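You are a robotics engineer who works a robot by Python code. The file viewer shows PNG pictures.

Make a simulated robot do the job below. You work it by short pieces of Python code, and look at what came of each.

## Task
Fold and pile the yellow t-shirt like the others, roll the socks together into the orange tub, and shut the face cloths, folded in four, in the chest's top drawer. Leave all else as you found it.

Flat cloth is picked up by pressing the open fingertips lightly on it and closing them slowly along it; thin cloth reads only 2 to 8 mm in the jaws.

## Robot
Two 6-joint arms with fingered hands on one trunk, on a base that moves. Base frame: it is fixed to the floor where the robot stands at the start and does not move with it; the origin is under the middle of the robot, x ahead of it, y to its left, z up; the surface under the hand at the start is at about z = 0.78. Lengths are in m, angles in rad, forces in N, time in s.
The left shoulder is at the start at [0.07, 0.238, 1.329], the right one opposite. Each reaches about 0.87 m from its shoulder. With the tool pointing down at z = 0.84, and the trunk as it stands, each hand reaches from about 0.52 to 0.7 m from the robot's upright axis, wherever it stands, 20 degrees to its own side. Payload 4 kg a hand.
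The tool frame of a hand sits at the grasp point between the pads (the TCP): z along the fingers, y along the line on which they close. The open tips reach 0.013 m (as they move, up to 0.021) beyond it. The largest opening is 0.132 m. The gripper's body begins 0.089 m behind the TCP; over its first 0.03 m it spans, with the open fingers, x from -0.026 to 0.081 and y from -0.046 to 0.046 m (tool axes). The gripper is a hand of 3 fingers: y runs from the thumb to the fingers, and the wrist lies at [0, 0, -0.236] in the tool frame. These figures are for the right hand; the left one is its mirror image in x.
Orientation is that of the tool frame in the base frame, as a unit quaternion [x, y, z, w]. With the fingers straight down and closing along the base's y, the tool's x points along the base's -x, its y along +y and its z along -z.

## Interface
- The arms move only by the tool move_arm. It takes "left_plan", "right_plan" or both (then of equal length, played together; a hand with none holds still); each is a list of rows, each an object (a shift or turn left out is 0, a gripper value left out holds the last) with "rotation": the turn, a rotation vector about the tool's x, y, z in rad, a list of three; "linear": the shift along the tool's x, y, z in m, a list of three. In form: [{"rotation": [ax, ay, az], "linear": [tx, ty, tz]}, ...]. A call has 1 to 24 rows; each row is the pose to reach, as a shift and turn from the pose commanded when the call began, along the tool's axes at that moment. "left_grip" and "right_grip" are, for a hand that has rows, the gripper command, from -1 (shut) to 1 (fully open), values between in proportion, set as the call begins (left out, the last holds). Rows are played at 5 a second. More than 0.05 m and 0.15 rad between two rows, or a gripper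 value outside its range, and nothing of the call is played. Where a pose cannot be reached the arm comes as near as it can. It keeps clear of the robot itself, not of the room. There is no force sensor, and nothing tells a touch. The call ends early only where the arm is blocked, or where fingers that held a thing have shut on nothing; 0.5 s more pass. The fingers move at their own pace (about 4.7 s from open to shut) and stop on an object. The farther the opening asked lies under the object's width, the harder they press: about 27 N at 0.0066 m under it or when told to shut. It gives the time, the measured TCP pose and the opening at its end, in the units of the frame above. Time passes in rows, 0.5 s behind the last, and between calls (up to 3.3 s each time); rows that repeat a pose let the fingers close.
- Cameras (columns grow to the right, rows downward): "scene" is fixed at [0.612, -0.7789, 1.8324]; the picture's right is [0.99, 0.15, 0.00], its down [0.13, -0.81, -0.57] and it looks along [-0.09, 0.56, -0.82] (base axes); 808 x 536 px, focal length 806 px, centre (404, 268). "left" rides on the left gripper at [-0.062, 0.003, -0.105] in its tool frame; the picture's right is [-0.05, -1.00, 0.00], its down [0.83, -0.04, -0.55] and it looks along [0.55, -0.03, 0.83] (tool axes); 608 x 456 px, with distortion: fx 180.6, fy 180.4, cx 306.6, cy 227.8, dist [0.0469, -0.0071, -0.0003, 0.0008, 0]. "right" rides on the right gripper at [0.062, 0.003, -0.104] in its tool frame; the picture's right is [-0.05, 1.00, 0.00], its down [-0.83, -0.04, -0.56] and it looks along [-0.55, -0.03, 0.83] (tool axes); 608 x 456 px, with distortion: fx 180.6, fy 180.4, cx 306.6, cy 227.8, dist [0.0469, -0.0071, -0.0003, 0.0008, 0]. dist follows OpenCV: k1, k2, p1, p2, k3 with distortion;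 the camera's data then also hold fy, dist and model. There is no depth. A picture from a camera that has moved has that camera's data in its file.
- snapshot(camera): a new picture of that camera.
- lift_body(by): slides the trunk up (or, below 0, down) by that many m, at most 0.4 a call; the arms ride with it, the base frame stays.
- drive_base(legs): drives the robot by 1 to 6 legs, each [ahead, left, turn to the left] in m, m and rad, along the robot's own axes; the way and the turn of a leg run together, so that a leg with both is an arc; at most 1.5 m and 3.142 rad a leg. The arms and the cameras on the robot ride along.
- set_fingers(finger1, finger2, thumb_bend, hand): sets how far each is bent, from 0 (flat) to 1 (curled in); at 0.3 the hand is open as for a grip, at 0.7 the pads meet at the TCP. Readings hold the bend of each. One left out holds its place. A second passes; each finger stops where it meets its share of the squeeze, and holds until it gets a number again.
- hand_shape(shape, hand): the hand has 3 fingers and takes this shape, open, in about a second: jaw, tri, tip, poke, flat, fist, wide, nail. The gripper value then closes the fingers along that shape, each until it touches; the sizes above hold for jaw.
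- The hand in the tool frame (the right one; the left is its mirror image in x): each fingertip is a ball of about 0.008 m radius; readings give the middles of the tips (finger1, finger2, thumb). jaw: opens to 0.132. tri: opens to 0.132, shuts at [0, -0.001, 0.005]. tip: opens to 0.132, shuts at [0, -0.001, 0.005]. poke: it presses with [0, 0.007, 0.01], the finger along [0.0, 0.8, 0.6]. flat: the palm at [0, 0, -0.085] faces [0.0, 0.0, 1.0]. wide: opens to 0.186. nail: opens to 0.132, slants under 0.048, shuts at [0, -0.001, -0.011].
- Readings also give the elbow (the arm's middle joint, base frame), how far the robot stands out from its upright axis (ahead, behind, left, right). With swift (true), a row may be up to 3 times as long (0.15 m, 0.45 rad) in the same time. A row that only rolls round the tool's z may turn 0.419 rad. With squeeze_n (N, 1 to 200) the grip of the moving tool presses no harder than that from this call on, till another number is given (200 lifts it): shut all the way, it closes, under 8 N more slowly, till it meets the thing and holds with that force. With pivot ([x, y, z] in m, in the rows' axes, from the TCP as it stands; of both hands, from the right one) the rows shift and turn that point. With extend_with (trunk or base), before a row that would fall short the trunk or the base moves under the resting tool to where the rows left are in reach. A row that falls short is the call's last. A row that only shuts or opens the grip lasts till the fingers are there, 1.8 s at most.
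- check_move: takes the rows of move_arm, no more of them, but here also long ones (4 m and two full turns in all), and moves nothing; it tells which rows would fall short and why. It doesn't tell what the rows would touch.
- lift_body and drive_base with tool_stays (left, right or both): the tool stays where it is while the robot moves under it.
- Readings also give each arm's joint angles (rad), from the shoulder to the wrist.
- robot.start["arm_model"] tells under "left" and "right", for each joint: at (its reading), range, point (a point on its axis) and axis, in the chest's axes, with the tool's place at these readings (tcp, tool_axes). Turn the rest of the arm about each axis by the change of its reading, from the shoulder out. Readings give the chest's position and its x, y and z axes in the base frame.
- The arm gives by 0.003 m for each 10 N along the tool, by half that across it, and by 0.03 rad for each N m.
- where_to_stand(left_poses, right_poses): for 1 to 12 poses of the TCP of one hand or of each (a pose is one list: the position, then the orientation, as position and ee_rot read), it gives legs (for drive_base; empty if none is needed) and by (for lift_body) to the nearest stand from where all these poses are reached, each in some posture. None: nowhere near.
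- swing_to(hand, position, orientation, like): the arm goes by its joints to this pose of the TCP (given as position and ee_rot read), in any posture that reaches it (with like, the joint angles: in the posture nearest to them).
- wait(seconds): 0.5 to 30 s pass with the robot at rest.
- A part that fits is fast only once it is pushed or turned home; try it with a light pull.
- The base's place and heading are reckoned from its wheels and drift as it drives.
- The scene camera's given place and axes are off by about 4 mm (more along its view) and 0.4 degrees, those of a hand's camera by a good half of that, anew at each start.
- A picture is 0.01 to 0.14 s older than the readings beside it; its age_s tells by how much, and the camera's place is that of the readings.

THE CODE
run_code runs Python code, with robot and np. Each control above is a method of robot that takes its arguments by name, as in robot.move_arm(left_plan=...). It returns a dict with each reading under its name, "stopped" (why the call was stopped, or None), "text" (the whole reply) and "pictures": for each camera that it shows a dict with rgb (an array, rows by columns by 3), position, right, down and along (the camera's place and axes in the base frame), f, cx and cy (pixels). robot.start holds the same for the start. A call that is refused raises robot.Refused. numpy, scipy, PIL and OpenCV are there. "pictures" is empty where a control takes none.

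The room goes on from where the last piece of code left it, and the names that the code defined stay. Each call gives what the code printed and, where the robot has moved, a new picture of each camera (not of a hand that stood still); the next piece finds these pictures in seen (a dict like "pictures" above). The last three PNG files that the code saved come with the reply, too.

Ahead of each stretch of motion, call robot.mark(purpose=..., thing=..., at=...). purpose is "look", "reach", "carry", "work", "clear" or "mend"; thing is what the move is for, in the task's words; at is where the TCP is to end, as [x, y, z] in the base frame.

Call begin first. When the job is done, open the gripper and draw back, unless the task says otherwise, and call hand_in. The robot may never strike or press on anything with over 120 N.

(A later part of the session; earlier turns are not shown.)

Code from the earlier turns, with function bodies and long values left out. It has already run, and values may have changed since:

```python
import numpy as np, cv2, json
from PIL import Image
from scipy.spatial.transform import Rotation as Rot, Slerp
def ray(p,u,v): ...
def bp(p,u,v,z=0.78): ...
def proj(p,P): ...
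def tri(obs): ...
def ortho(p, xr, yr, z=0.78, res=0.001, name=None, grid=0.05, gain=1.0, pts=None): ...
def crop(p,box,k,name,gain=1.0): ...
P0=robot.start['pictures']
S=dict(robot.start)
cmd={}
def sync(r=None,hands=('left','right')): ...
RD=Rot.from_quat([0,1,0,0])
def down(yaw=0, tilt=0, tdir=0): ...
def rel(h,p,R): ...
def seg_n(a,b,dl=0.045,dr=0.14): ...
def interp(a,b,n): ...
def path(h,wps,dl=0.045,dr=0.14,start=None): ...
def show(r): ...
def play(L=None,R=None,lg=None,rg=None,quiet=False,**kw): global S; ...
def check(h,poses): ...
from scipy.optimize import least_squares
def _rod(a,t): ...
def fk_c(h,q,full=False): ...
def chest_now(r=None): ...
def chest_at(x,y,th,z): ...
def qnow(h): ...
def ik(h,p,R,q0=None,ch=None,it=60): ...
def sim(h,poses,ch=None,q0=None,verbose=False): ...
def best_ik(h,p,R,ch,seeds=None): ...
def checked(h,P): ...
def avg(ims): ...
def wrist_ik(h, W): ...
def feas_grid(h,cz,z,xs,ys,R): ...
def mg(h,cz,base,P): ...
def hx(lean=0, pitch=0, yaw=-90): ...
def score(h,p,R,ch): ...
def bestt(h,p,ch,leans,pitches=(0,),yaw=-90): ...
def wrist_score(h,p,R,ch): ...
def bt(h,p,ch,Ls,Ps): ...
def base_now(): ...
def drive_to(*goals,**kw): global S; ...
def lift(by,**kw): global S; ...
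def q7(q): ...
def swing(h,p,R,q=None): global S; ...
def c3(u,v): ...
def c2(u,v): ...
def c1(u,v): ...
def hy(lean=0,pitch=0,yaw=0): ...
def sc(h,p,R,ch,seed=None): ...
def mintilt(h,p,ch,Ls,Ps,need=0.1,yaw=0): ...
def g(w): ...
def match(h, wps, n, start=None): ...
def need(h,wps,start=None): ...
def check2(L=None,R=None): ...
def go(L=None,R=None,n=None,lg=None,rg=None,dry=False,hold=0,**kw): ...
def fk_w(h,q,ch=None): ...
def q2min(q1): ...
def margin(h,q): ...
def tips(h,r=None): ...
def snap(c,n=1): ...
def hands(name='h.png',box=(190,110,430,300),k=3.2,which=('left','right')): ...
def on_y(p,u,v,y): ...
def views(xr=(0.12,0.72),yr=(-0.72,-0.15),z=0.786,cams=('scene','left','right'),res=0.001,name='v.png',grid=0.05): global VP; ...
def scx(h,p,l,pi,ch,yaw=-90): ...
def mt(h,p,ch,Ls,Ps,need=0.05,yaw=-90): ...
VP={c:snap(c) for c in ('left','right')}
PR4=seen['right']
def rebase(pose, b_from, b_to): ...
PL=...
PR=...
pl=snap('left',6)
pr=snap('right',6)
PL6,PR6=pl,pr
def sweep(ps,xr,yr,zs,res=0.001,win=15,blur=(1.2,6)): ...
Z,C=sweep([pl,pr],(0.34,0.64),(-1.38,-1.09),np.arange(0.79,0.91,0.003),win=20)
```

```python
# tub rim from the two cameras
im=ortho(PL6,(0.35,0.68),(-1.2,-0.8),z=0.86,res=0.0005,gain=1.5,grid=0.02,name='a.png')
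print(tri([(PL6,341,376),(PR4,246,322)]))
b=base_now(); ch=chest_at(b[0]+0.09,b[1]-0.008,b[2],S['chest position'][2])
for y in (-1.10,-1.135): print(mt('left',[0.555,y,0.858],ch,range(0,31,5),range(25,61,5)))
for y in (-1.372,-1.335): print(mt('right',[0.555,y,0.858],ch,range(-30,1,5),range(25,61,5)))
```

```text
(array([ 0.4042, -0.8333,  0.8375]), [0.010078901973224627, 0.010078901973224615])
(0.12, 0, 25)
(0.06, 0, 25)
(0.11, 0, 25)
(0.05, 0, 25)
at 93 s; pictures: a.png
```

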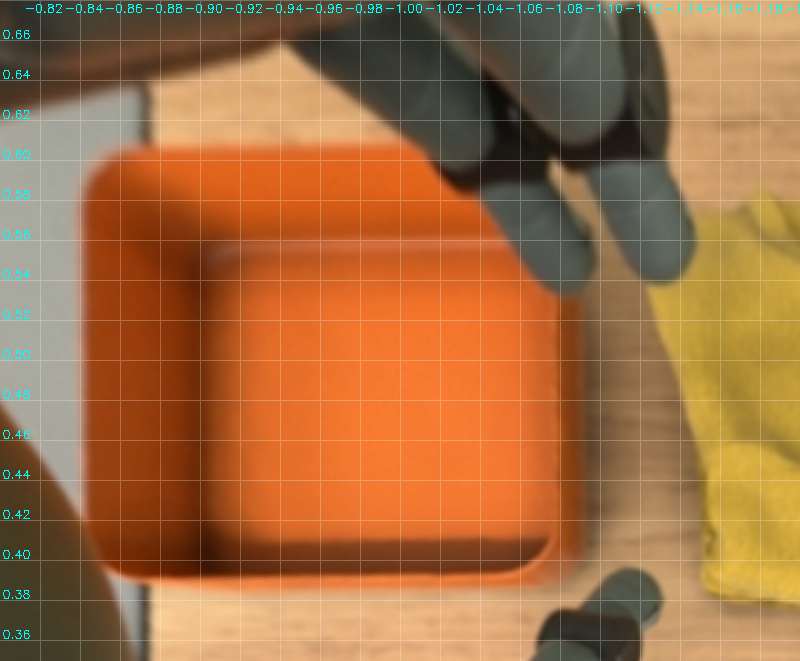

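```python
robot.mark(purpose='work',thing='the yellow t-shirt (square it on the pile)',at=[0.55,-1.137,0.857])
b=base_now(); drive_to((b[0]+0.09,b[1]-0.008,np.degrees(b[2])))
RL=hx(4,30); RR=hx(-4,30)
go(L=[([0.55,-1.100,0.93],RL),([0.55,-1.102,0.895],RL)],R=[([0.55,-1.372,0.93],RR),([0.55,-1.372,0.895],RR)],lg=g(0.012),rg=g(0.012),n=8)
pl=snap('left'); pr=snap('right')
Image.fromarray(np.hstack([ortho(p,(0.36,0.66),(-1.42,-1.04),z=0.862,res=0.0005,gain=1.6,grid=0.02,pts=np.vstack([tips('left'),tips('right')])) for p in (pl,pr)])).save('v.png')
```

```text
legs [[0.09  0.001 0.   ]]
t 94.8 stopped None base [-0.1669, -1.2009, -0.09] chest z 1.2729
  left [0.5004, -1.1389, 0.9901] err [0. 0. 0.] ang 0.000 w 0.0603 q [0.628, -0.134, 0.0, 1.562, 0.18, -1.712, 0.136]
  right [0.5019, -1.3488, 0.9896] err [0. 0. 0.] ang 0.000 w 0.0599 q [0.735, -0.159, 0.0, 1.375, 0.202, -1.686, -0.016]
t 96.9 stopped None base [-0.1669, -1.2009, -0.09] chest z 1.273
  left [0.5506, -1.1023, 0.895] err [ 0.0006 -0.0003  0.    ] ang 0.003 w 0.0118 q [0.609, -0.168, 0.0, 1.276, -0.147, -1.354, 0.124]
  right [0.5504, -1.3723, 0.8941] err [ 0.0004 -0.0003 -0.0009] ang 0.005 w 0.0115 q [0.723, -0.201, 0.0, 1.072, -0.082, -1.278, -0.016]
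  wall 2.0
at 97 s; pictures: scene, right, left, v.png
```

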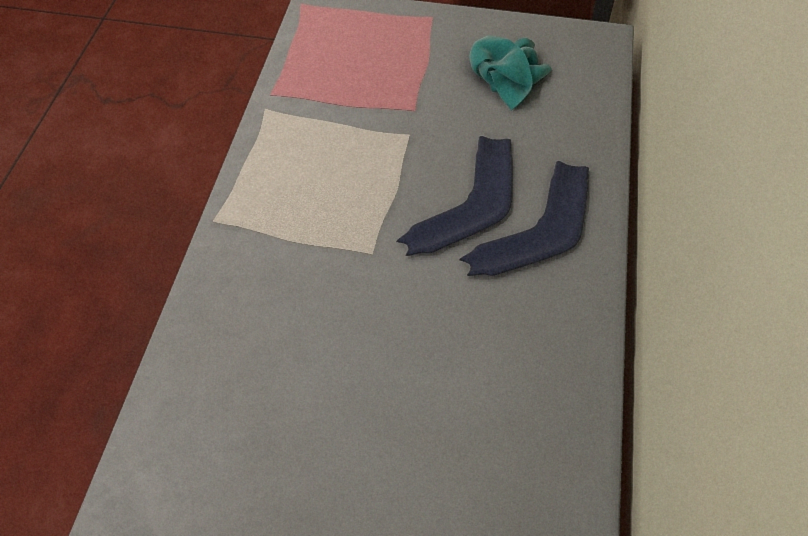

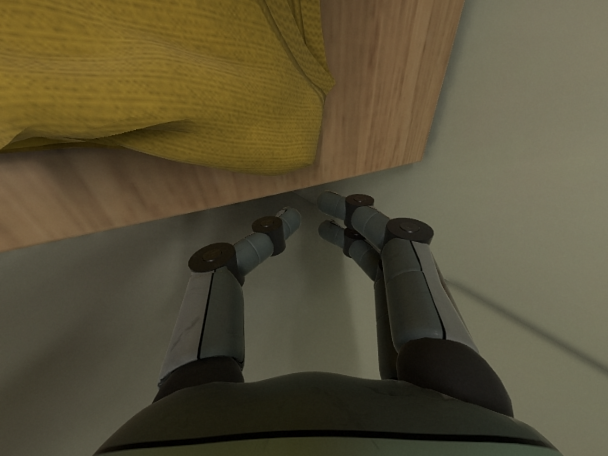

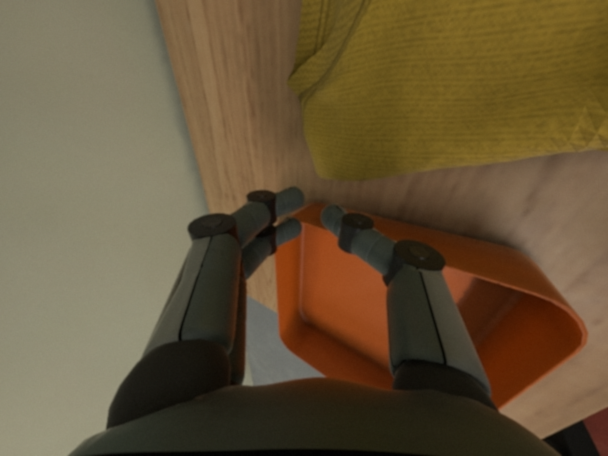

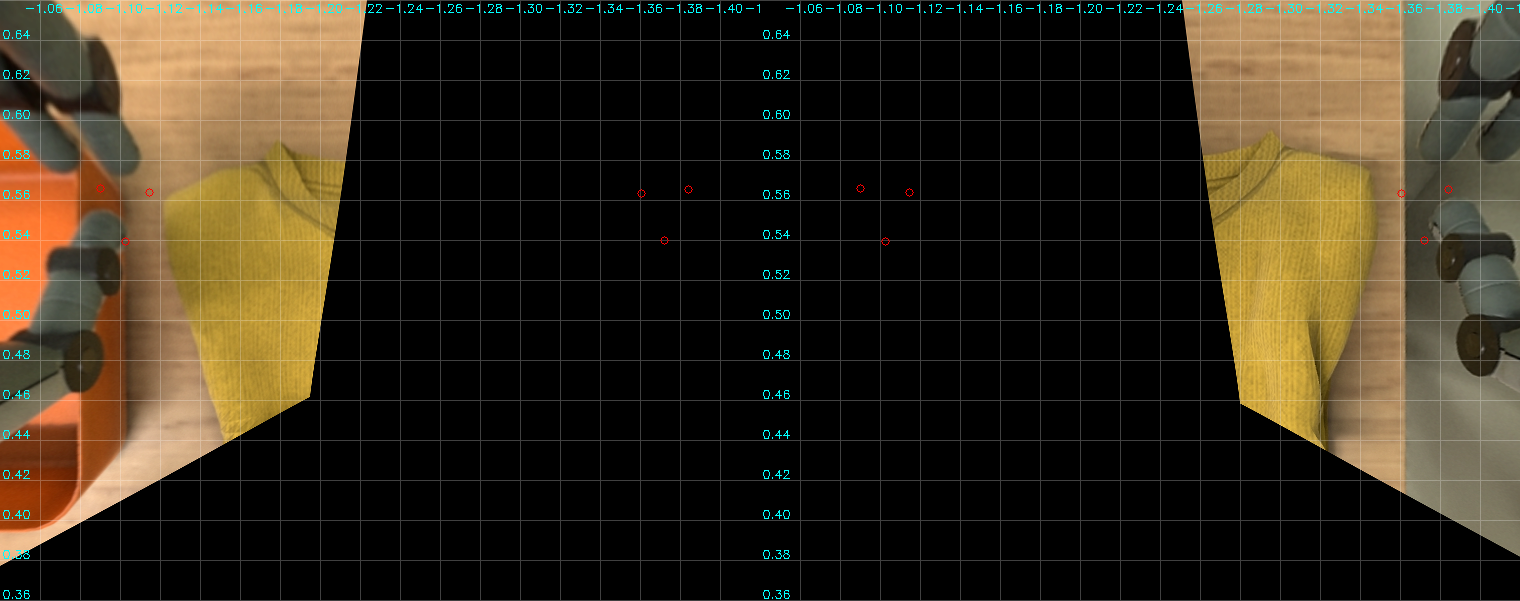

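```python
go(L=[([0.538,-1.104,0.868],RL),([0.538,-1.112,0.861],RL),([0.538,-1.141,0.860],hx(8,30))],R=[([0.538,-1.37,0.868],RR),([0.538,-1.36,0.861],RR),([0.538,-1.329,0.860],hx(-8,30))],n=8)
pl=snap('left'); pr=snap('right')
Image.fromarray(np.hstack([ortho(p,(0.36,0.66),(-1.42,-1.04),z=0.865,res=0.0005,gain=1.6,grid=0.02,pts=np.vstack([tips('left'),tips('right')])) for p in (pl,pr)])).save('v.png')
```

```text
t 99.0 stopped None base [-0.167, -1.2009, -0.09] chest z 1.273
  left [0.5389, -1.1397, 0.8605] err [0.0009 0.0013 0.0005] ang 0.005 w 0.0122 q [0.565, -0.213, 0.0, 1.222, -0.131, -1.253, 0.127]
  right [0.5385, -1.331, 0.8598] err [ 0.0005 -0.002  -0.0002] ang 0.005 w 0.0115 q [0.667, -0.25, 0.0, 1.037, -0.072, -1.189, -0.017]
  wall 24.6
at 99 s; pictures: scene, right, left, v.png
```

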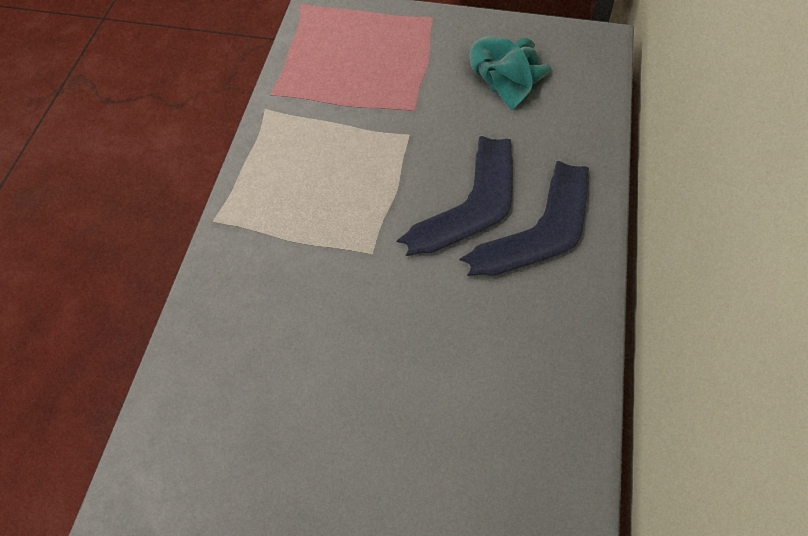

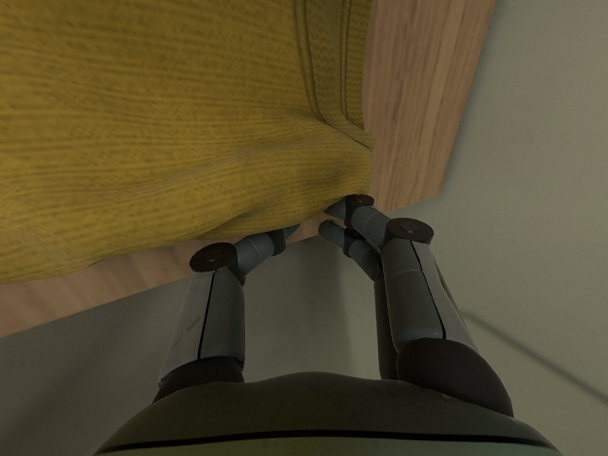

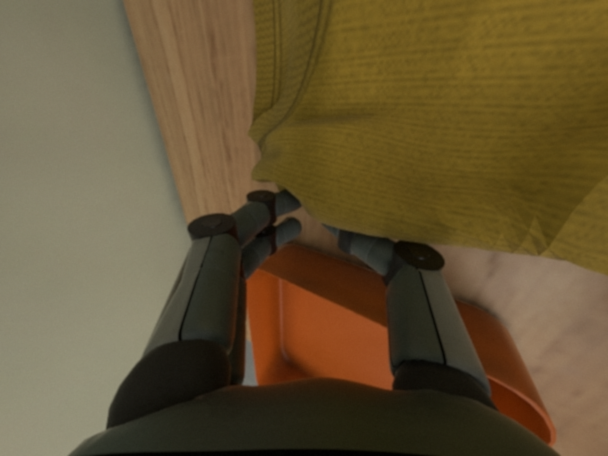

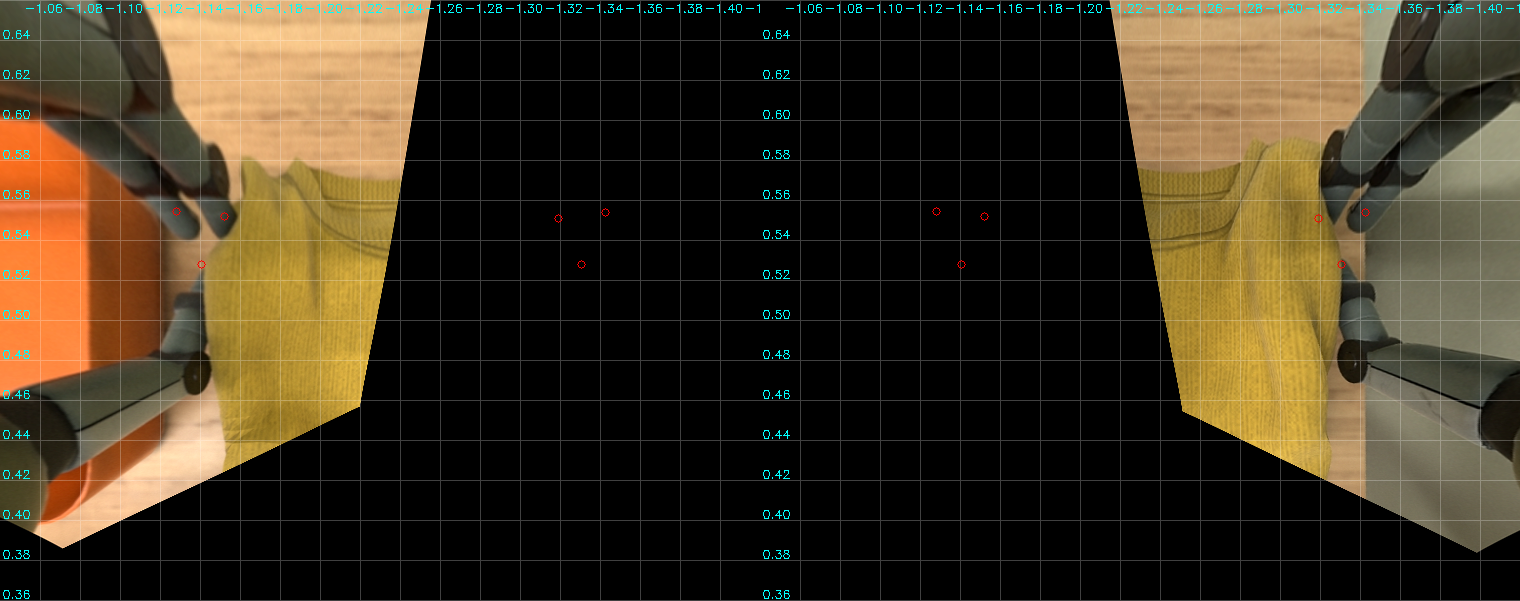

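```python
robot.mark(purpose='clear',thing='the yellow t-shirt',at=[0.50,-1.11,1.0])
go(L=[([0.538,-1.112,0.864],RL),([0.536,-1.103,0.89],RL),([0.50,-1.125,1.0],hx(20,25))],R=[([0.538,-1.36,0.864],RR),([0.536,-1.369,0.89],RR),([0.50,-1.345,1.0],hx(-18,25))],n=9,lg=g(0.06),rg=g(0.06))
pl=snap('left',3); pr=snap('right',3)
Image.fromarray(np.hstack([ortho(p,(0.34,0.66),(-1.40,-1.06),z=0.865,res=0.0005,gain=1.6,grid=0.02) for p in (pl,pr)])).save('v.png')
Z,C=sweep([pl,pr],(0.34,0.64),(-1.38,-1.09),np.arange(0.79,0.91,0.003),win=20)
print('   ',np.round(-1.09-np.arange(10,290,15)*0.001,3))
for i in range(20,290,15): print('%.3f'%(0.64-i*0.001),' '.join(('%3d'%round((Z[i,j]-0.8)*1000) if C[i,j]>0.55 else '  .') for j in range(10,290,15)))
```

```text
t 101.7 stopped None base [-0.167, -1.2009, -0.09] chest z 1.2729
  left [0.4999, -1.125, 0.9998] err [-0.0001  0.     -0.0002] ang 0.003 w 0.0596 q [0.641, -0.099, 0.0, 1.583, 0.215, -1.745, 0.14]
  right [0.5002, -1.3446, 0.9993] err [ 0.0002  0.0004 -0.0007] ang 0.003 w 0.0596 q [0.74, -0.171, 0.0, 1.396, 0.192, -1.707, -0.003]
  wall 17.2
    [-1.1   -1.115 -1.13  -1.145 -1.16  -1.175 -1.19  -1.205 -1.22  -1.235 -1.25  -1.265 -1.28  -1.295 -1.31  -1.325 -1.34  -1.355 -1.37 ]
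0.620   .   .   .   .   .   .   .   .   .   .   .   .   .   .   .   .   .  47  44
0.605   .   .   .   .   .   .  11   .   .   .   .   .  50   .   .   .   .   .  38
0.590  11   .   .   .   .   .  44  44   .   .   .   .  50  29   .   .   .   .  32
0.575   8   .   .   .   .   .  47  47   .   .   . 107 104   .   .   .   .   .  23
0.560   2   .   .   .   .   .   .   .   .   .   . 107  62  62   .  89  83   .   .
0.545  -1   .  59  59   .   .   .  53  50   .   .  65  62  65  86  80  80   .   .
0.530  -7   .  53  53   .   .  62  59  53   .   .  71   .   .   .  71   .   .   .
0.515   .   .  50  50  50   .  62  62   .   .   .   .   .   .   .  62  62   .   .
0.500   .   .  50  50  50  95   .   .   .   .   .   .   .   .   .   .  59   .   .
0.485   .   8   8  50  53   .   .   .   .   .   .   .   .  80   .   .  56   .   .
0.470   .   .   .  50  50   .  56  56   .  68  62   .   .   .   .   .   .   .   .
0.455   .   .   .  50  50  35  56  53  41  41   .   .   .   .  59  59  59   .   .
0.440   .   .   .  50  50   .  53  47  41  41  50  59   .   .   .   .   .   .   .
0.425   .   .   .  44  44   .   .  50  44  47  50  53   .   .  41  41  41   .   .
0.410   .   .   .  41  41  41   .  47  35   .   .  53   .   .  38  38  38   .   .
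0.395   .   .   .  41  41  41   .   .   .  11  29  41   .   .   .  35   .   .   .
0.380   .   .   .   .   .   .  14   .   .   .   .   .   .   .   .   .   .   .   .
0.365   .   .   .   .   .  -4   5   .   .   .   .   .   .   .   .   .   .   .   .
at 102 s; pictures: scene, right, left, v.png
```

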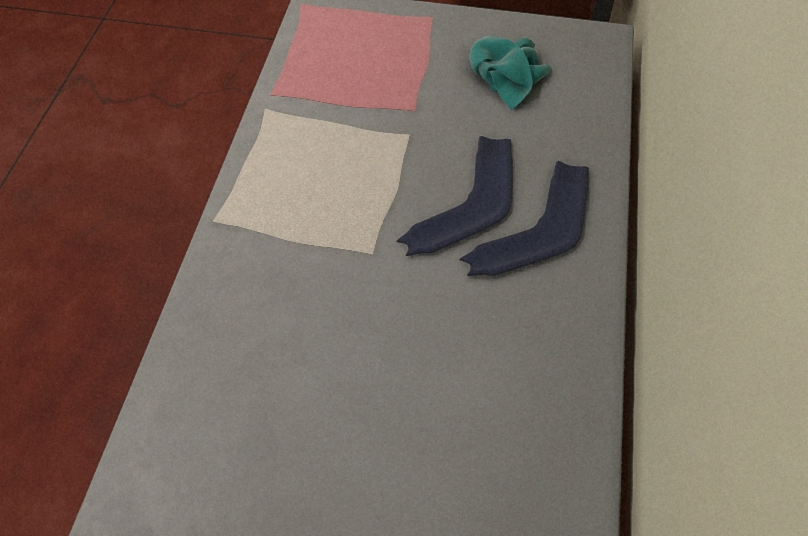

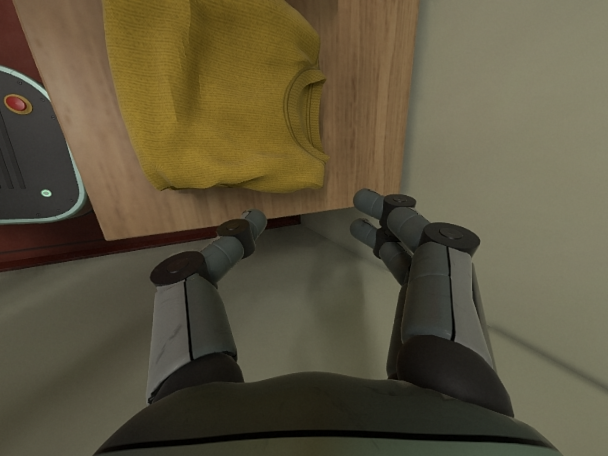

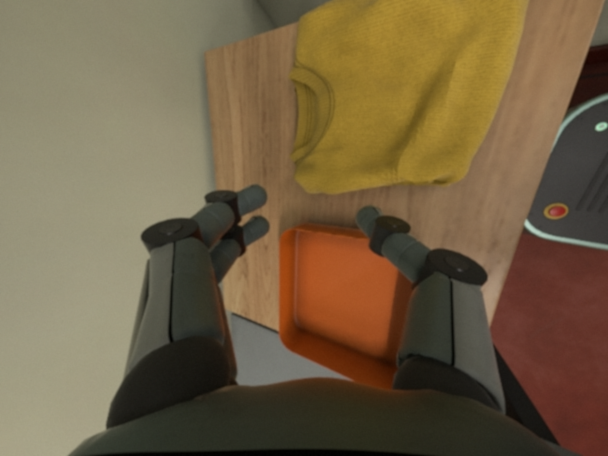

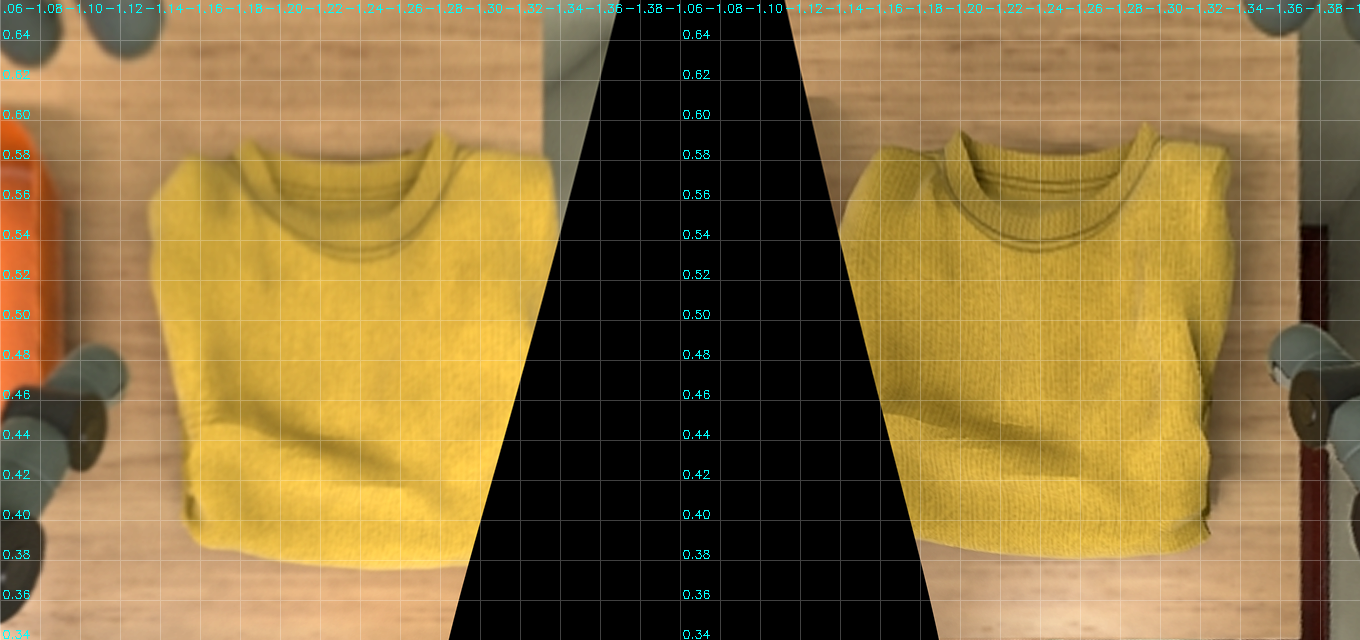

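```python
ps=snap('scene',4); PS3=ps
ortho(ps,(0.44,0.84),(-0.12,0.32),z=0.788,res=0.0004,gain=1.8,grid=0.02,name='a.png')
# scene camera against the left hand's start picture
for a,b in (((479.5,136.5),(310.5,129.5)),((510.8,139.5),(310.5,58)),((397,241),(473,219.5)),((406.5,255.5),(504,208))):
    print(tri([(ps,*a),(P0['left'],*b)]))
```

```text
(array([0.588 , 0.235 , 0.7916]), [0.0024405961470667535, 0.0024405961470667166])
(array([0.6438, 0.2391, 0.7876]), [0.0021747996476743766, 0.002174799647674268])
(array([ 0.48  , -0.0094,  0.784 ]), [0.0014203346643648657, 0.0014203346643649304])
(array([ 0.5004, -0.0374,  0.786 ]), [0.0007766220772523206, 0.0007766220772522515])
at 102 s; pictures: a.png
```

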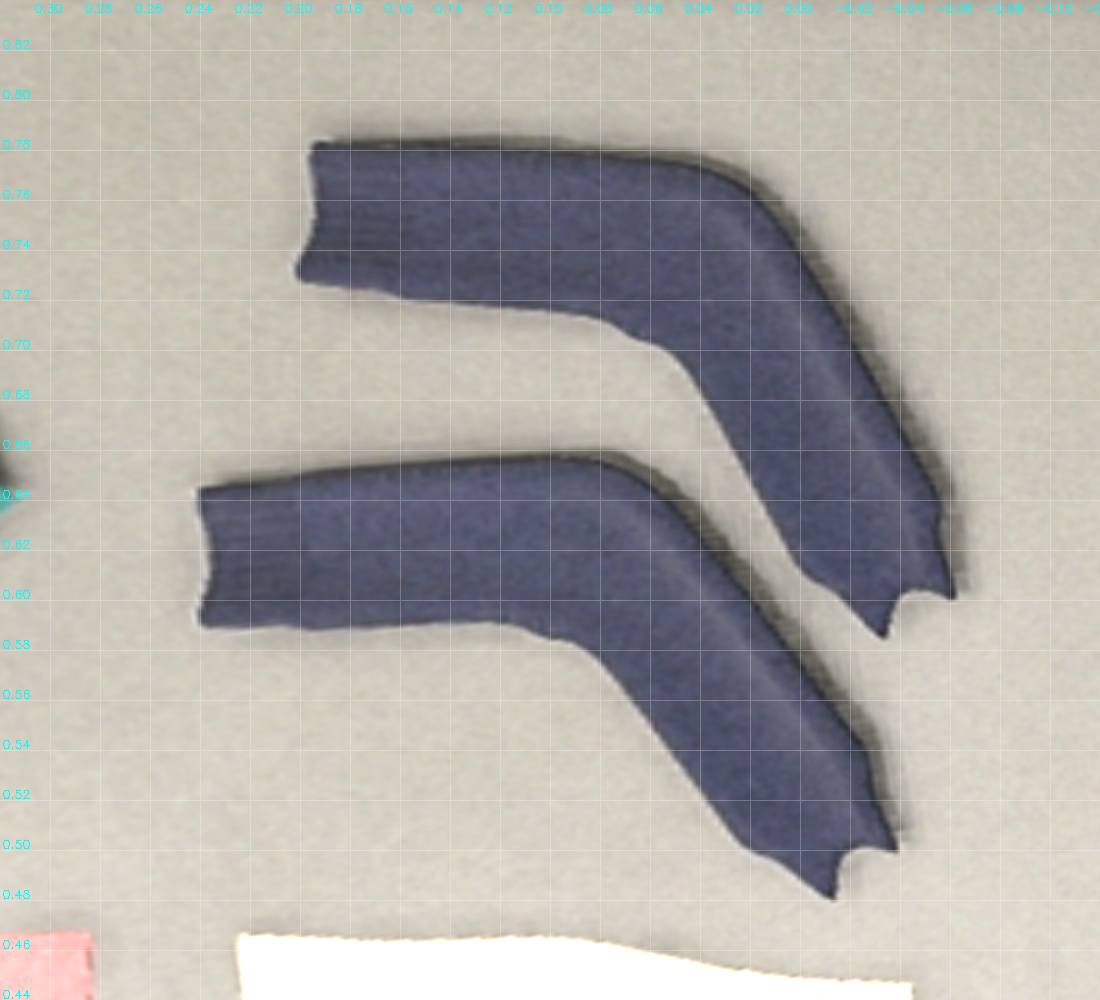

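```python
def H(psi,tilt=0,lean=0):
    # psi: heading (deg) of the line thumb->fingers; tilt>0: the fingers point toward psi; lean>0: they point to the right of psi
    return Rot.from_euler('z',psi-90,degrees=True)*Rot.from_euler('y',lean*-1,degrees=True)*Rot.from_euler('x',tilt,degrees=True)*RD
print(H(90).apply([0,1,0]),H(90,20).apply([0,0,1]),H(90,0,20).apply([0,0,1]),H(0).apply([0,1,0]))
def seed_for(h,R,ch):
    y=ch[1].T@R.apply([0,1,0]); a=np.arctan2(y[1],y[0])
    return np.array([0.4,0.05,1.3,0.0,-1.5,a if h=='left' else -a])
def s2(h,p,R,ch): return sc(h,p,R,ch,seed_for(h,R,ch))
def best(h,p,ch,psi,Ts,Ls,need=0.06):
    c=[(s2(h,p,H(psi,t,l),ch),t,l) for t in Ts for l in Ls]
    ok=[a for a in c if a[0]>=need]
    return min(ok,key=lambda a:a[1]**2+a[2]**2) if ok else max(c)
BL,BR=np.array([0.751,0.158,0.797]),np.array([0.636,-0.024,0.797])
AL,AR=np.array([0.618,0.200,0.812]),np.array([0.530,0.005,0.812])
out=[]
for cz in (1.273,1.33):
  for th in (-10,-16,-22):
    for x0 in (0.08,0.10,0.12):
      for y0 in np.arange(0.14,0.32,0.02):
        ch=chest_at(x0,y0,np.radians(th),cz)
        a=best('left',BL,ch,84,(0,),(0,7,14)); b_=best('right',BR,ch,30,(0,),(0,-7,-14))
        out.append((min(a[0],b_[0]),cz,x0,round(float(y0),2),th,a,b_))
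out.sort(reverse=True)
for o in out[:14]:
    ch=chest_at(o[2],o[3],np.radians(o[4]),o[1])
    print(o,best('left',AL,ch,92,range(-40,1,10),range(-10,21,10)),best('right',AR,ch,38,range(0,31,10),range(-40,1,10)))
```

```text
[0. 1. 0.] [ 0.      0.342  -0.9397] [ 0.342   0.     -0.9397] [1. 0. 0.]
(0.11, 1.273, 0.12, 0.28, -22, (0.11, 0, 0), (0.13, 0, -14)) (0.1, -30, 0) (0.08, 20, -20)
(0.11, 1.273, 0.08, 0.2, -16, (0.12, 0, 7), (0.11, 0, -14)) (0.09, -10, -10) (0.07, 20, -30)
(0.1, 1.273, 0.1, 0.22, -16, (0.12, 0, 0), (0.1, 0, -14)) (0.09, -20, -10) (0.06, 30, -10)
(0.1, 1.273, 0.08, 0.24, -16, (0.1, 0, 7), (0.1, 0, -7)) (0.09, -20, -10) (0.09, 20, -20)
(0.09, 1.33, 0.1, 0.16, -10, (0.09, 0, 7), (0.09, 0, -14)) (0.08, -20, 0) (0.1, 20, -30)
(0.09, 1.33, 0.08, 0.14, -10, (0.09, 0, 14), (0.09, 0, -14)) (0.11, -10, -10) (0.11, 0, -40)
(0.09, 1.273, 0.12, 0.3, -22, (0.1, 0, 0), (0.09, 0, -7)) (0.09, -30, -10) (0.07, 20, -10)
(0.09, 1.273, 0.12, 0.26, -22, (0.12, 0, 0), (0.09, 0, -14)) (0.1, -20, -10) (0.08, 20, -30)
(0.09, 1.273, 0.08, 0.16, -10, (0.1, 0, 7), (0.09, 0, -14)) (0.07, -10, -10) (0.08, 20, -30)
(0.08, 1.273, 0.1, 0.3, -22, (0.08, 0, 7), (0.13, 0, -7)) (0.07, -30, 0) (0.07, 10, -20)
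(0.07, 1.33, 0.12, 0.28, -22, (0.07, 0, 7), (0.09, 0, -7)) (0.06, -20, -10) (0.09, 20, -20)
(0.07, 1.33, 0.12, 0.2, -16, (0.12, 0, 0), (0.07, 0, -14)) (0.09, -20, 0) (0.08, 20, -30)
(0.07, 1.33, 0.1, 0.22, -16, (0.1, 0, 7), (0.07, 0, -7)) (0.06, -20, 0) (0.06, 20, -20)
(0.07, 1.33, 0.08, 0.18, -10, (0.07, 0, 14), (0.09, 0, -7)) (0.11, -20, -10) (0.08, 20, -20)
at 102 s; pictures: none, as the robot has not moved
```

```python
robot.mark(purpose='reach',thing='the far sock',at=[0.751,0.158,0.797])
drive_to((-0.14,-0.40,-5),(0.085,0.232,-16))
views(xr=(0.15,0.86),yr=(-0.15,0.62),cams=('left','right'),z=0.786)
```

```text
legs [[-0.044  0.8    0.003]
 [ 0.106  0.663 -0.192]]
t 109.4 stopped None base [0.0599, 0.2125, -0.248] chest z 1.2729
  left [0.7296, 0.1758, 1.0001] err [0. 0. 0.] ang 0.000 w 0.0596 q [0.642, -0.098, 0.0, 1.58, 0.216, -1.744, 0.14]
  right [0.6943, -0.0413, 0.9995] err [0. 0. 0.] ang 0.000 w 0.0596 q [0.738, -0.171, 0.0, 1.4, 0.192, -1.707, -0.003]
at 109 s; pictures: scene, right, left, v.png
```

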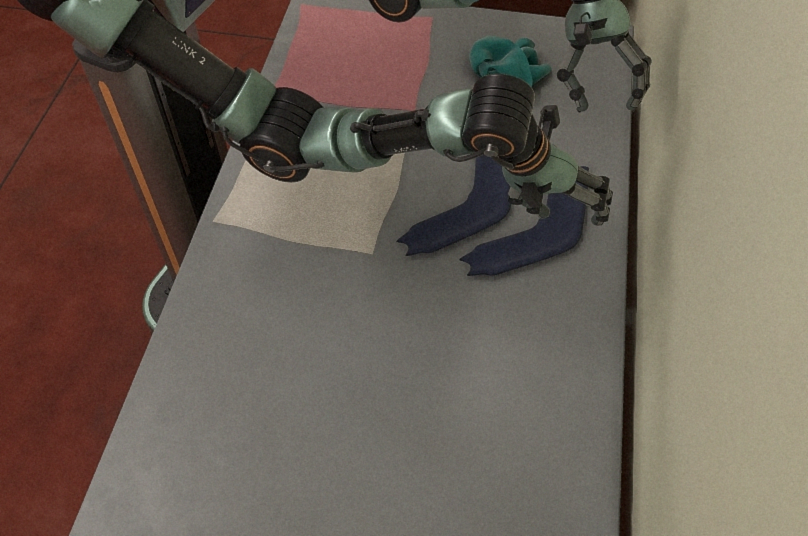

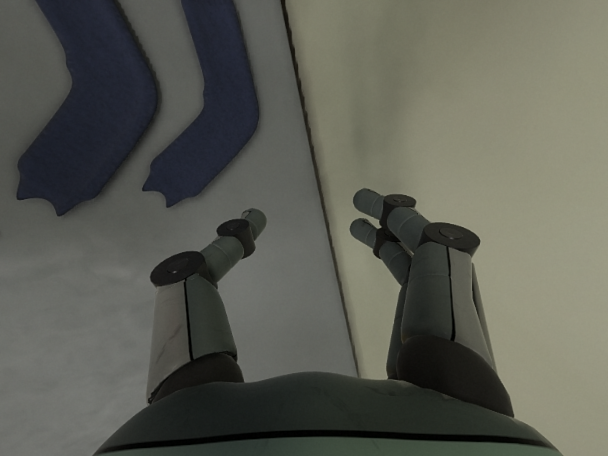

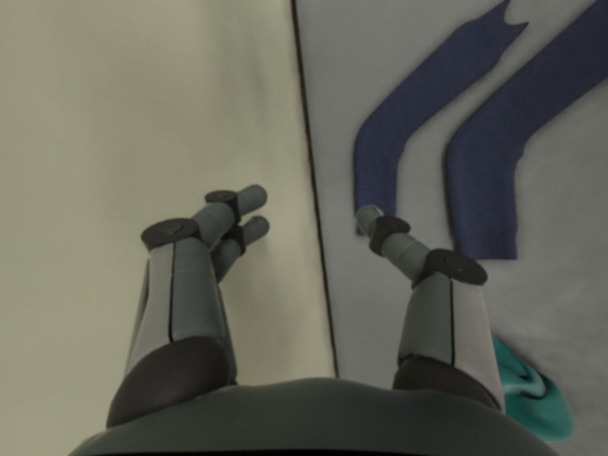

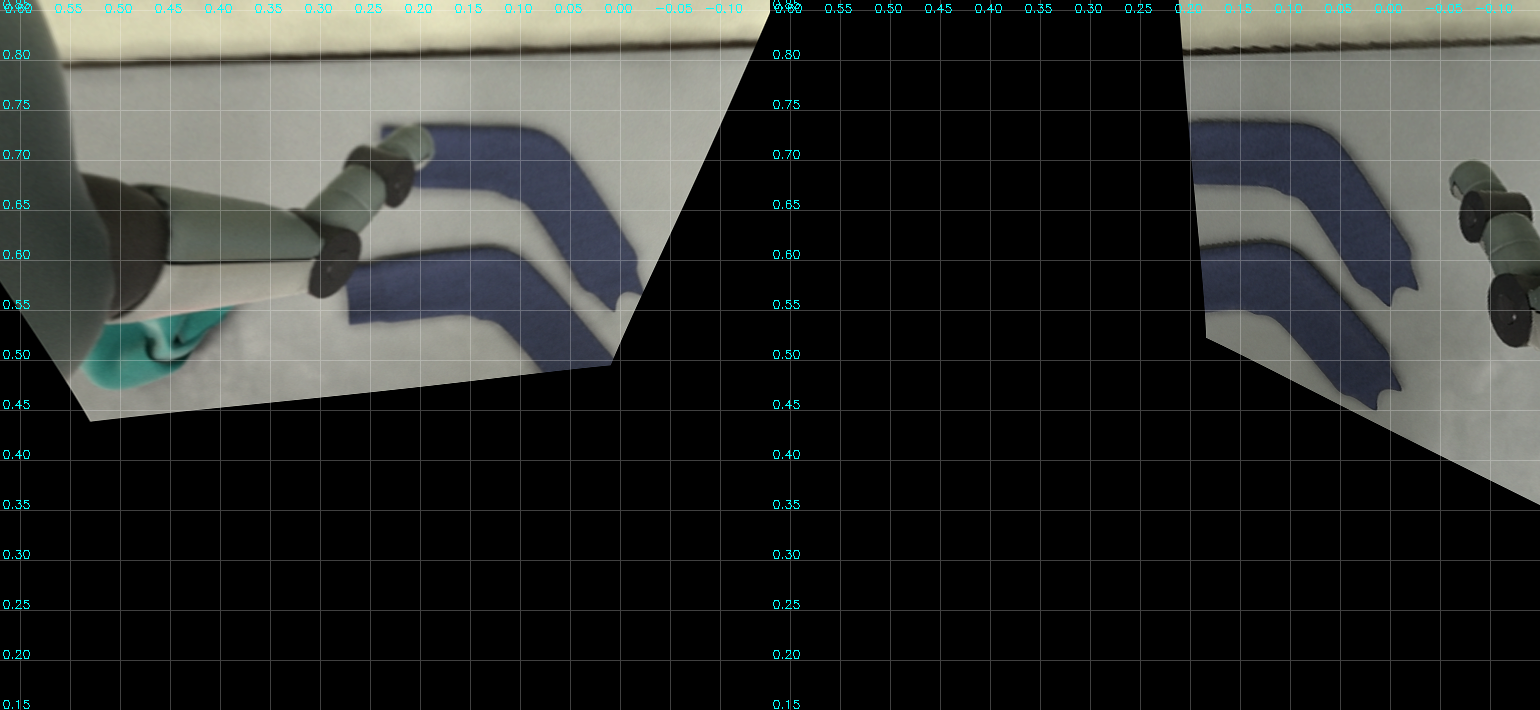

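```python
T_ODO=np.zeros(3)   # world = Rz(t)*odo + (x,y)
def _Rz(): return Rot.from_euler('z',T_ODO[2])
def o2w(p): return _Rz().apply(np.asarray(p,float))+[T_ODO[0],T_ODO[1],0]
def w2o(p): return _Rz().inv().apply(np.asarray(p,float)-[T_ODO[0],T_ODO[1],0])
def fixcam(c,p):
    if c=='scene': return p
    q=dict(p); q['position']=o2w(p['position'])
    for k in ('right','down','along'): q[k]=_Rz().apply(np.array(p[k],float))
    return q
def fix(r):
    if 'left_position' not in r: 
        q=dict(r); q['pictures']={c:fixcam(c,p) for c,p in r.get('pictures',{}).items()}; return q
    q=dict(r); q['raw']=r
    for h in ('left','right'):
        q[h+'_position']=np.round(o2w(r[h+'_position']),4); q[h+'_ee_rot']=(_Rz()*Rot.from_quat(r[h+'_ee_rot'])).as_quat()
    b=r['robot x, y, heading']; w=o2w([b[0],b[1],0]); q['robot x, y, heading']=np.round([w[0],w[1],b[2]+T_ODO[2]],4)
    q['chest position']=o2w(r['chest position']); q['chest axes']=_Rz().apply(np.array(r['chest axes'],float))
    q['pictures']={c:fixcam(c,p) for c,p in r.get('pictures',{}).items()}
    return q
_robot=robot
class Wrap:
    Refused=_robot.Refused; start=_robot.start
    def __getattr__(self,n):
        f=getattr(_robot,n)
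        def call(**k):
            if n=='swing_to':
                k['position']=[float(x) for x in w2o(k['position'])]; k['orientation']=[float(x) for x in (_Rz().inv()*Rot.from_quat(k['orientation'])).as_quat()]
            r=f(**k); return fix(r) if isinstance(r,dict) else r
        return call
robot=Wrap()
S=fix(S)
def apply_corr(d):
    # new world = Rz(d[2])*old world + d[:2]
    global T_ODO,S
    Rz=Rot.from_euler('z',d[2]); t=Rz.apply([T_ODO[0],T_ODO[1],0])+[d[0],d[1],0]
    T_ODO=np.array([t[0],t[1],T_ODO[2]+d[2]]); S=fix(S['raw'])
    for h in cmd: cmd[h]=(Rz.apply(cmd[h][0])+[d[0],d[1],0],Rz*cmd[h][1])
def cmask(im,kind):
    a=cv2.GaussianBlur(im,(0,0),0.8).astype(float)+1; R,G,B=a[...,0],a[...,1],a[...,2]
    if kind=='navy': return (B/G>1.2)&(B/R>1.2)
    if kind=='pink': return (R/G>1.25)&(B/G>0.93)&(R>70)
    if kind=='teal': return (G/R>1.6)&(G>35)
def contour_pts(p,kind,z,step=2):
    m=cmask(p['rgb'],kind).astype(np.uint8); m=cv2.morphologyEx(m,cv2.MORPH_OPEN,np.ones((3,3),np.uint8))
    cs,_=cv2.findContours(m,cv2.RETR_EXTERNAL,cv2.CHAIN_APPROX_NONE); out=[]
    for c in cs:
        if len(c)<40: continue
        for u,v in c[::step,0]:
            if 2<u<m.shape[1]-3 and 2<v<m.shape[0]-3:
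                q=bp(p,float(u),float(v),z)
                if 0.1<q[0]<0.9 and -0.9<q[1]<0.7 and np.linalg.norm(q-p['position'])<(0.6 if 'dist' in p else 3): out.append(q[:2])
    return np.array(out).reshape(-1,2)
from scipy.spatial import cKDTree
def register(ref,cams,kinds=(('navy',0.789),),x0=(0,0,0),apply=True):
    trees={k:cKDTree(contour_pts(ref,k,z,1)) for k,z in kinds}
    pts={k:np.vstack([contour_pts(p,k,z) for p in cams]) for k,z in kinds}
    c=np.vstack(list(pts.values())).mean(0)
    def res(v):
        Rm=np.array([[np.cos(v[2]),-np.sin(v[2])],[np.sin(v[2]),np.cos(v[2])]])
        return np.concatenate([trees[k].query((pts[k]-c)@Rm.T+c+v[:2])[0] for k in pts if len(pts[k])])
    v=np.array(x0,float)
    for fs in (0.02,0.006,0.002): v=least_squares(res,v,loss='cauchy',f_scale=fs,diff_step=None,x_scale=[0.01,0.01,0.05],jac='3-point').x
    r=res(v); print('shift at',c.round(3),v[:2].round(4),'turn %.2f deg'%np.degrees(v[2]),'median %.4f'%np.median(r),'n',len(r))
    Rm=np.array([[np.cos(v[2]),-np.sin(v[2])],[np.sin(v[2]),np.cos(v[2])]]); t=c+v[:2]-Rm@c
    if apply: apply_corr([t[0],t[1],v[2]]); print('base now',base_now(),np.degrees(base_now()[2]))
register(PS3,[VP['left']],x0=(0.04,-0.035,-0.06),apply=False)
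register(PS3,[VP['right']],x0=(0.04,-0.035,-0.06),apply=False)
register(PS3,[VP['left'],VP['right']],x0=(0.04,-0.035,-0.06))
ps=snap('scene'); im=ps['rgb'].copy()
for h in ('left','right'):
    for u,v in proj(ps,tips(h)): cv2.circle(im,(int(round(u)),int(round(v))),2,(255,255,0),-1)
Image.fromarray(im[40:260,480:680]).resize((1000,1100),Image.LANCZOS).save('a.png')
views(xr=(0.4,0.86),yr=(-0.15,0.35),cams=('scene','left','right'),z=0.788)
```

```text
shift at [0.599 0.104] [ 0.0423 -0.0419] turn -3.58 deg median 0.0015 n 536
shift at [0.599 0.082] [ 0.0362 -0.0354] turn -3.70 deg median 0.0019 n 472
shift at [0.599 0.094] [ 0.0389 -0.0416] turn -3.53 deg median 0.0029 n 1008
base now [ 0.1071  0.2038 -0.3096] -17.738773337250286
at 109 s; pictures: a.png, v.png
```

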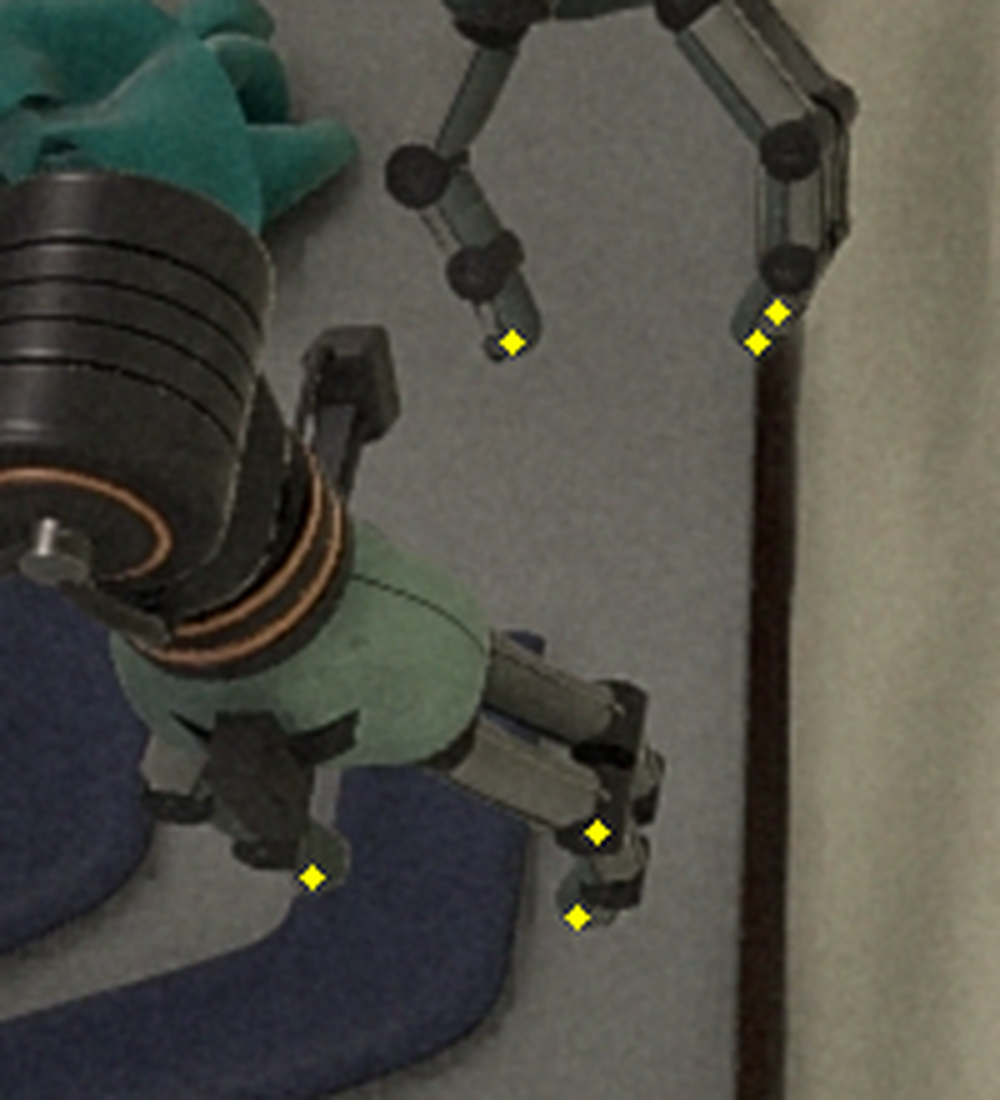

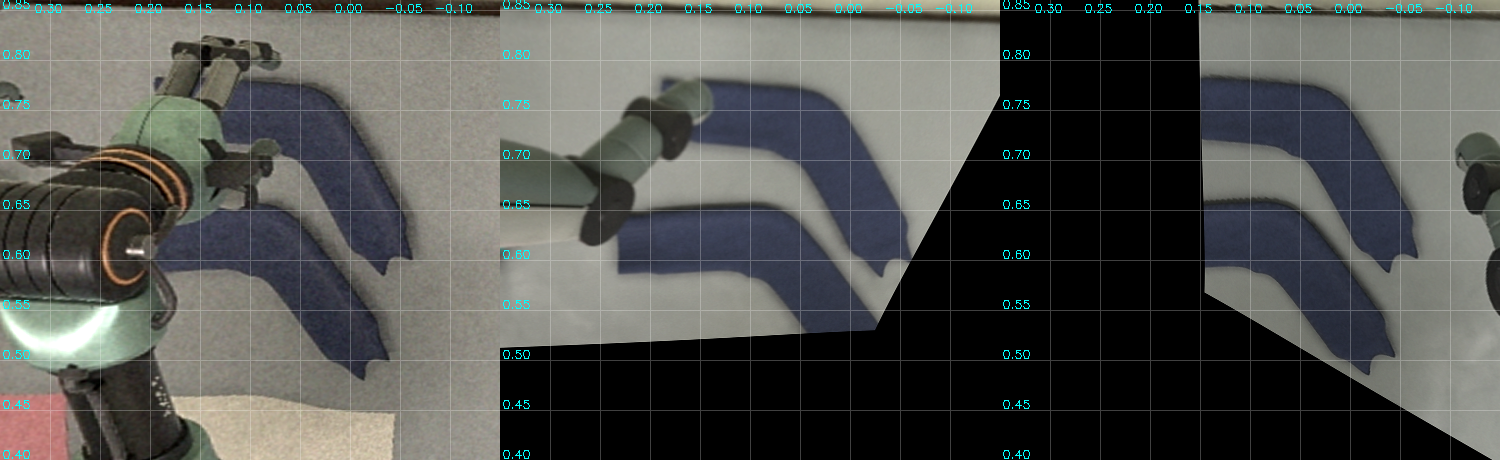

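```python
ch=chest_now()
print([(l,s2('left',BL,H(84,0,l),ch)) for l in (-5,0,5)])
for psi in (30,10): print(psi,[(l,s2('right',BR,H(psi,0,l),ch),s2('right',BR+[0,0,0.03],H(psi,0,l),ch)) for l in (-7,-14,-20,-25)])
BR2=np.array([0.628,-0.029,0.797]); print([(l,s2('right',BR2,H(30,0,l),ch)) for l in (-14,-20)])
print('top',best('left',[0.66,0.187,0.885],ch,92,range(-40,1,5),range(-20,21,5)),best('right',[0.565,-0.005,0.885],ch,38,range(0,31,5),range(-45,1,5)))
print('end',best('left',AL,ch,92,range(-40,1,5),range(-20,21,5)),best('right',AR,ch,38,range(0,31,5),range(-45,1,5)))
```

```text
[(-5, 0.13), (0, 0.15), (5, 0.1)]
30 [(-7, -0.04, -0.05), (-14, 0.04, 0.02), (-20, 0.11, 0.09), (-25, -0.05, 0.11)]
10 [(-7, -0.05, -0.06), (-14, 0.02, 0.01), (-20, 0.08, 0.07), (-25, 0.13, 0.11)]
[(-14, 0.04), (-20, 0.1)]
top (0.09, -20, 0) (0.06, 30, -25)
end (0.06, -10, -10) (0.06, 25, -30)
at 109 s; pictures: none, as the robot has not moved
```

```python
BL=np.array([0.752,0.152,0.0]); BR=np.array([0.640,-0.021,0.0])
RL=H(84,0,-1); RR=H(30,2.6,-15)
Z=lambda p,z: np.array([p[0],p[1],z])
go(L=[(Z(BL,0.90)+[0,0.01,0],H(60,-3,-8)),(Z(BL,0.828),RL)],R=[(Z(BR,0.90)+[0.02,-0.02,0],H(15,8,-18)),(Z(BR,0.828),RR)],lg=g(0.046),rg=g(0.046))
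VP={c:snap(c) for c in ('left','right')}
Image.fromarray(np.hstack([ortho(VP[c],(0.54,0.83),(-0.11,0.25),z=0.789,res=0.0005,gain=1.8,grid=0.02,pts=np.vstack([tips('left'),tips('right')])) for c in VP])).save('v.png')
```

```text
!! time_s: 113.0
left_position: [0.7072, 0.2017, 0.8271]
left_ee_rot: [0.02, 1.0, 0.0, -0.011]
left_grip_width: 0.0455
left_shape: jaw
left_bend: [0.56, 0.56, 0.56]
left_fingertips: [[-0.0117, 0.0308, 0.0057], [0.012, 0.0303, 0.0048], [-0.0003, -0.0318, 0.0047]]
left_joint angles: [0.798, -0.159, 0.0, 0.838, -0.105, -1.658, 1.887]
left_elbow: [0.413, 0.316, 1.074]
right_position: [0.6063, 0.0221, 0.828]
right_ee_rot: [0.474, 0.87, 0.082, -0.107]
right_grip_width: 0.0451
right_shape: jaw
right_bend: [0.56, 0.56, 0.56]
right_fingertips: [[0.0126, 0.0306, 0.0052], [-0.0116, 0.0305, 0.005], [-0.0002, -0.0316, 0.0039]]
right_joint angles: [0.74, -0.258, 0.0, 0.887, 0.049, -1.768, -0.63]
right_elbow: [0.312, -0.013, 1.065]
left joints allow a turn about the tool's z of: [4.887, -1.047]
right joints allow a turn about the tool's z of: [3.491, -2.269]
trunk travel left (down, up): [-0.719, 0.221]
robot x, y, heading: [0.06, 0.2128, -0.248]
stands out: [0.72, 0.26, 0.3, 0.3]
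chest position: [0.0635, 0.212, 1.2729]
chest axes: [[0.9688, -0.2477, -0.0035], [0.2477, 0.9688, -0.0002], [0.0034, -0.0007, 1.0]]
t 113.0 stopped None base [0.06, 0.2128, -0.248] chest z 1.2729
  left [0.7072, 0.2017, 0.8271] err [-0.0448  0.0497 -0.0009] ang 0.065 w 0.0455 q [0.798, -0.159, 0.0, 0.838, -0.105, -1.658, 1.887]
  right [0.6063, 0.0221, 0.828] err [-0.0337  0.0431  0.    ] ang 0.056 w 0.0451 q [0.74, -0.258, 0.0, 0.887, 0.049, -1.768, -0.63]
Traceback (most recent call last):
  File "code69", line 5, in <module>
    go(L=[(Z(BL,0.90)+[0,0.01,0],H(60,-3,-8)),(Z(BL,0.828),RL)],R=[(Z(BR,0.90)+[0.02,-0.02,0],H(15,8,-18)),(Z(BR,0.828),RR)],lg=g(0.046),rg=g(0.046))
    ~~^^^^^^^^^^^^^^^^^^^^^^^^^^^^^^^^^^^^^^^^^^^^^^^^^^^^^^^^^^^^^^^^^^^^^^^^^^^^^^^^^^^^^^^^^^^^^^^^^^^^^^^^^^^^^^^^^^^^^^^^^^^^^^^^^^^^^^^^^^^^^^^
  File "code20", line 38, in go
    return play(PL,PR,lg,rg,**kw)
  File "code3", line 57, in play
    print('!!',r['text']); show(r); sync(r); raise RuntimeError('move fell short')
                                             ^^^^^^^^^^^^^^^^^^^^^^^^^^^^^^^^^^^^^
RuntimeError: move fell short
at 113 s; pictures: scene, right, left
```

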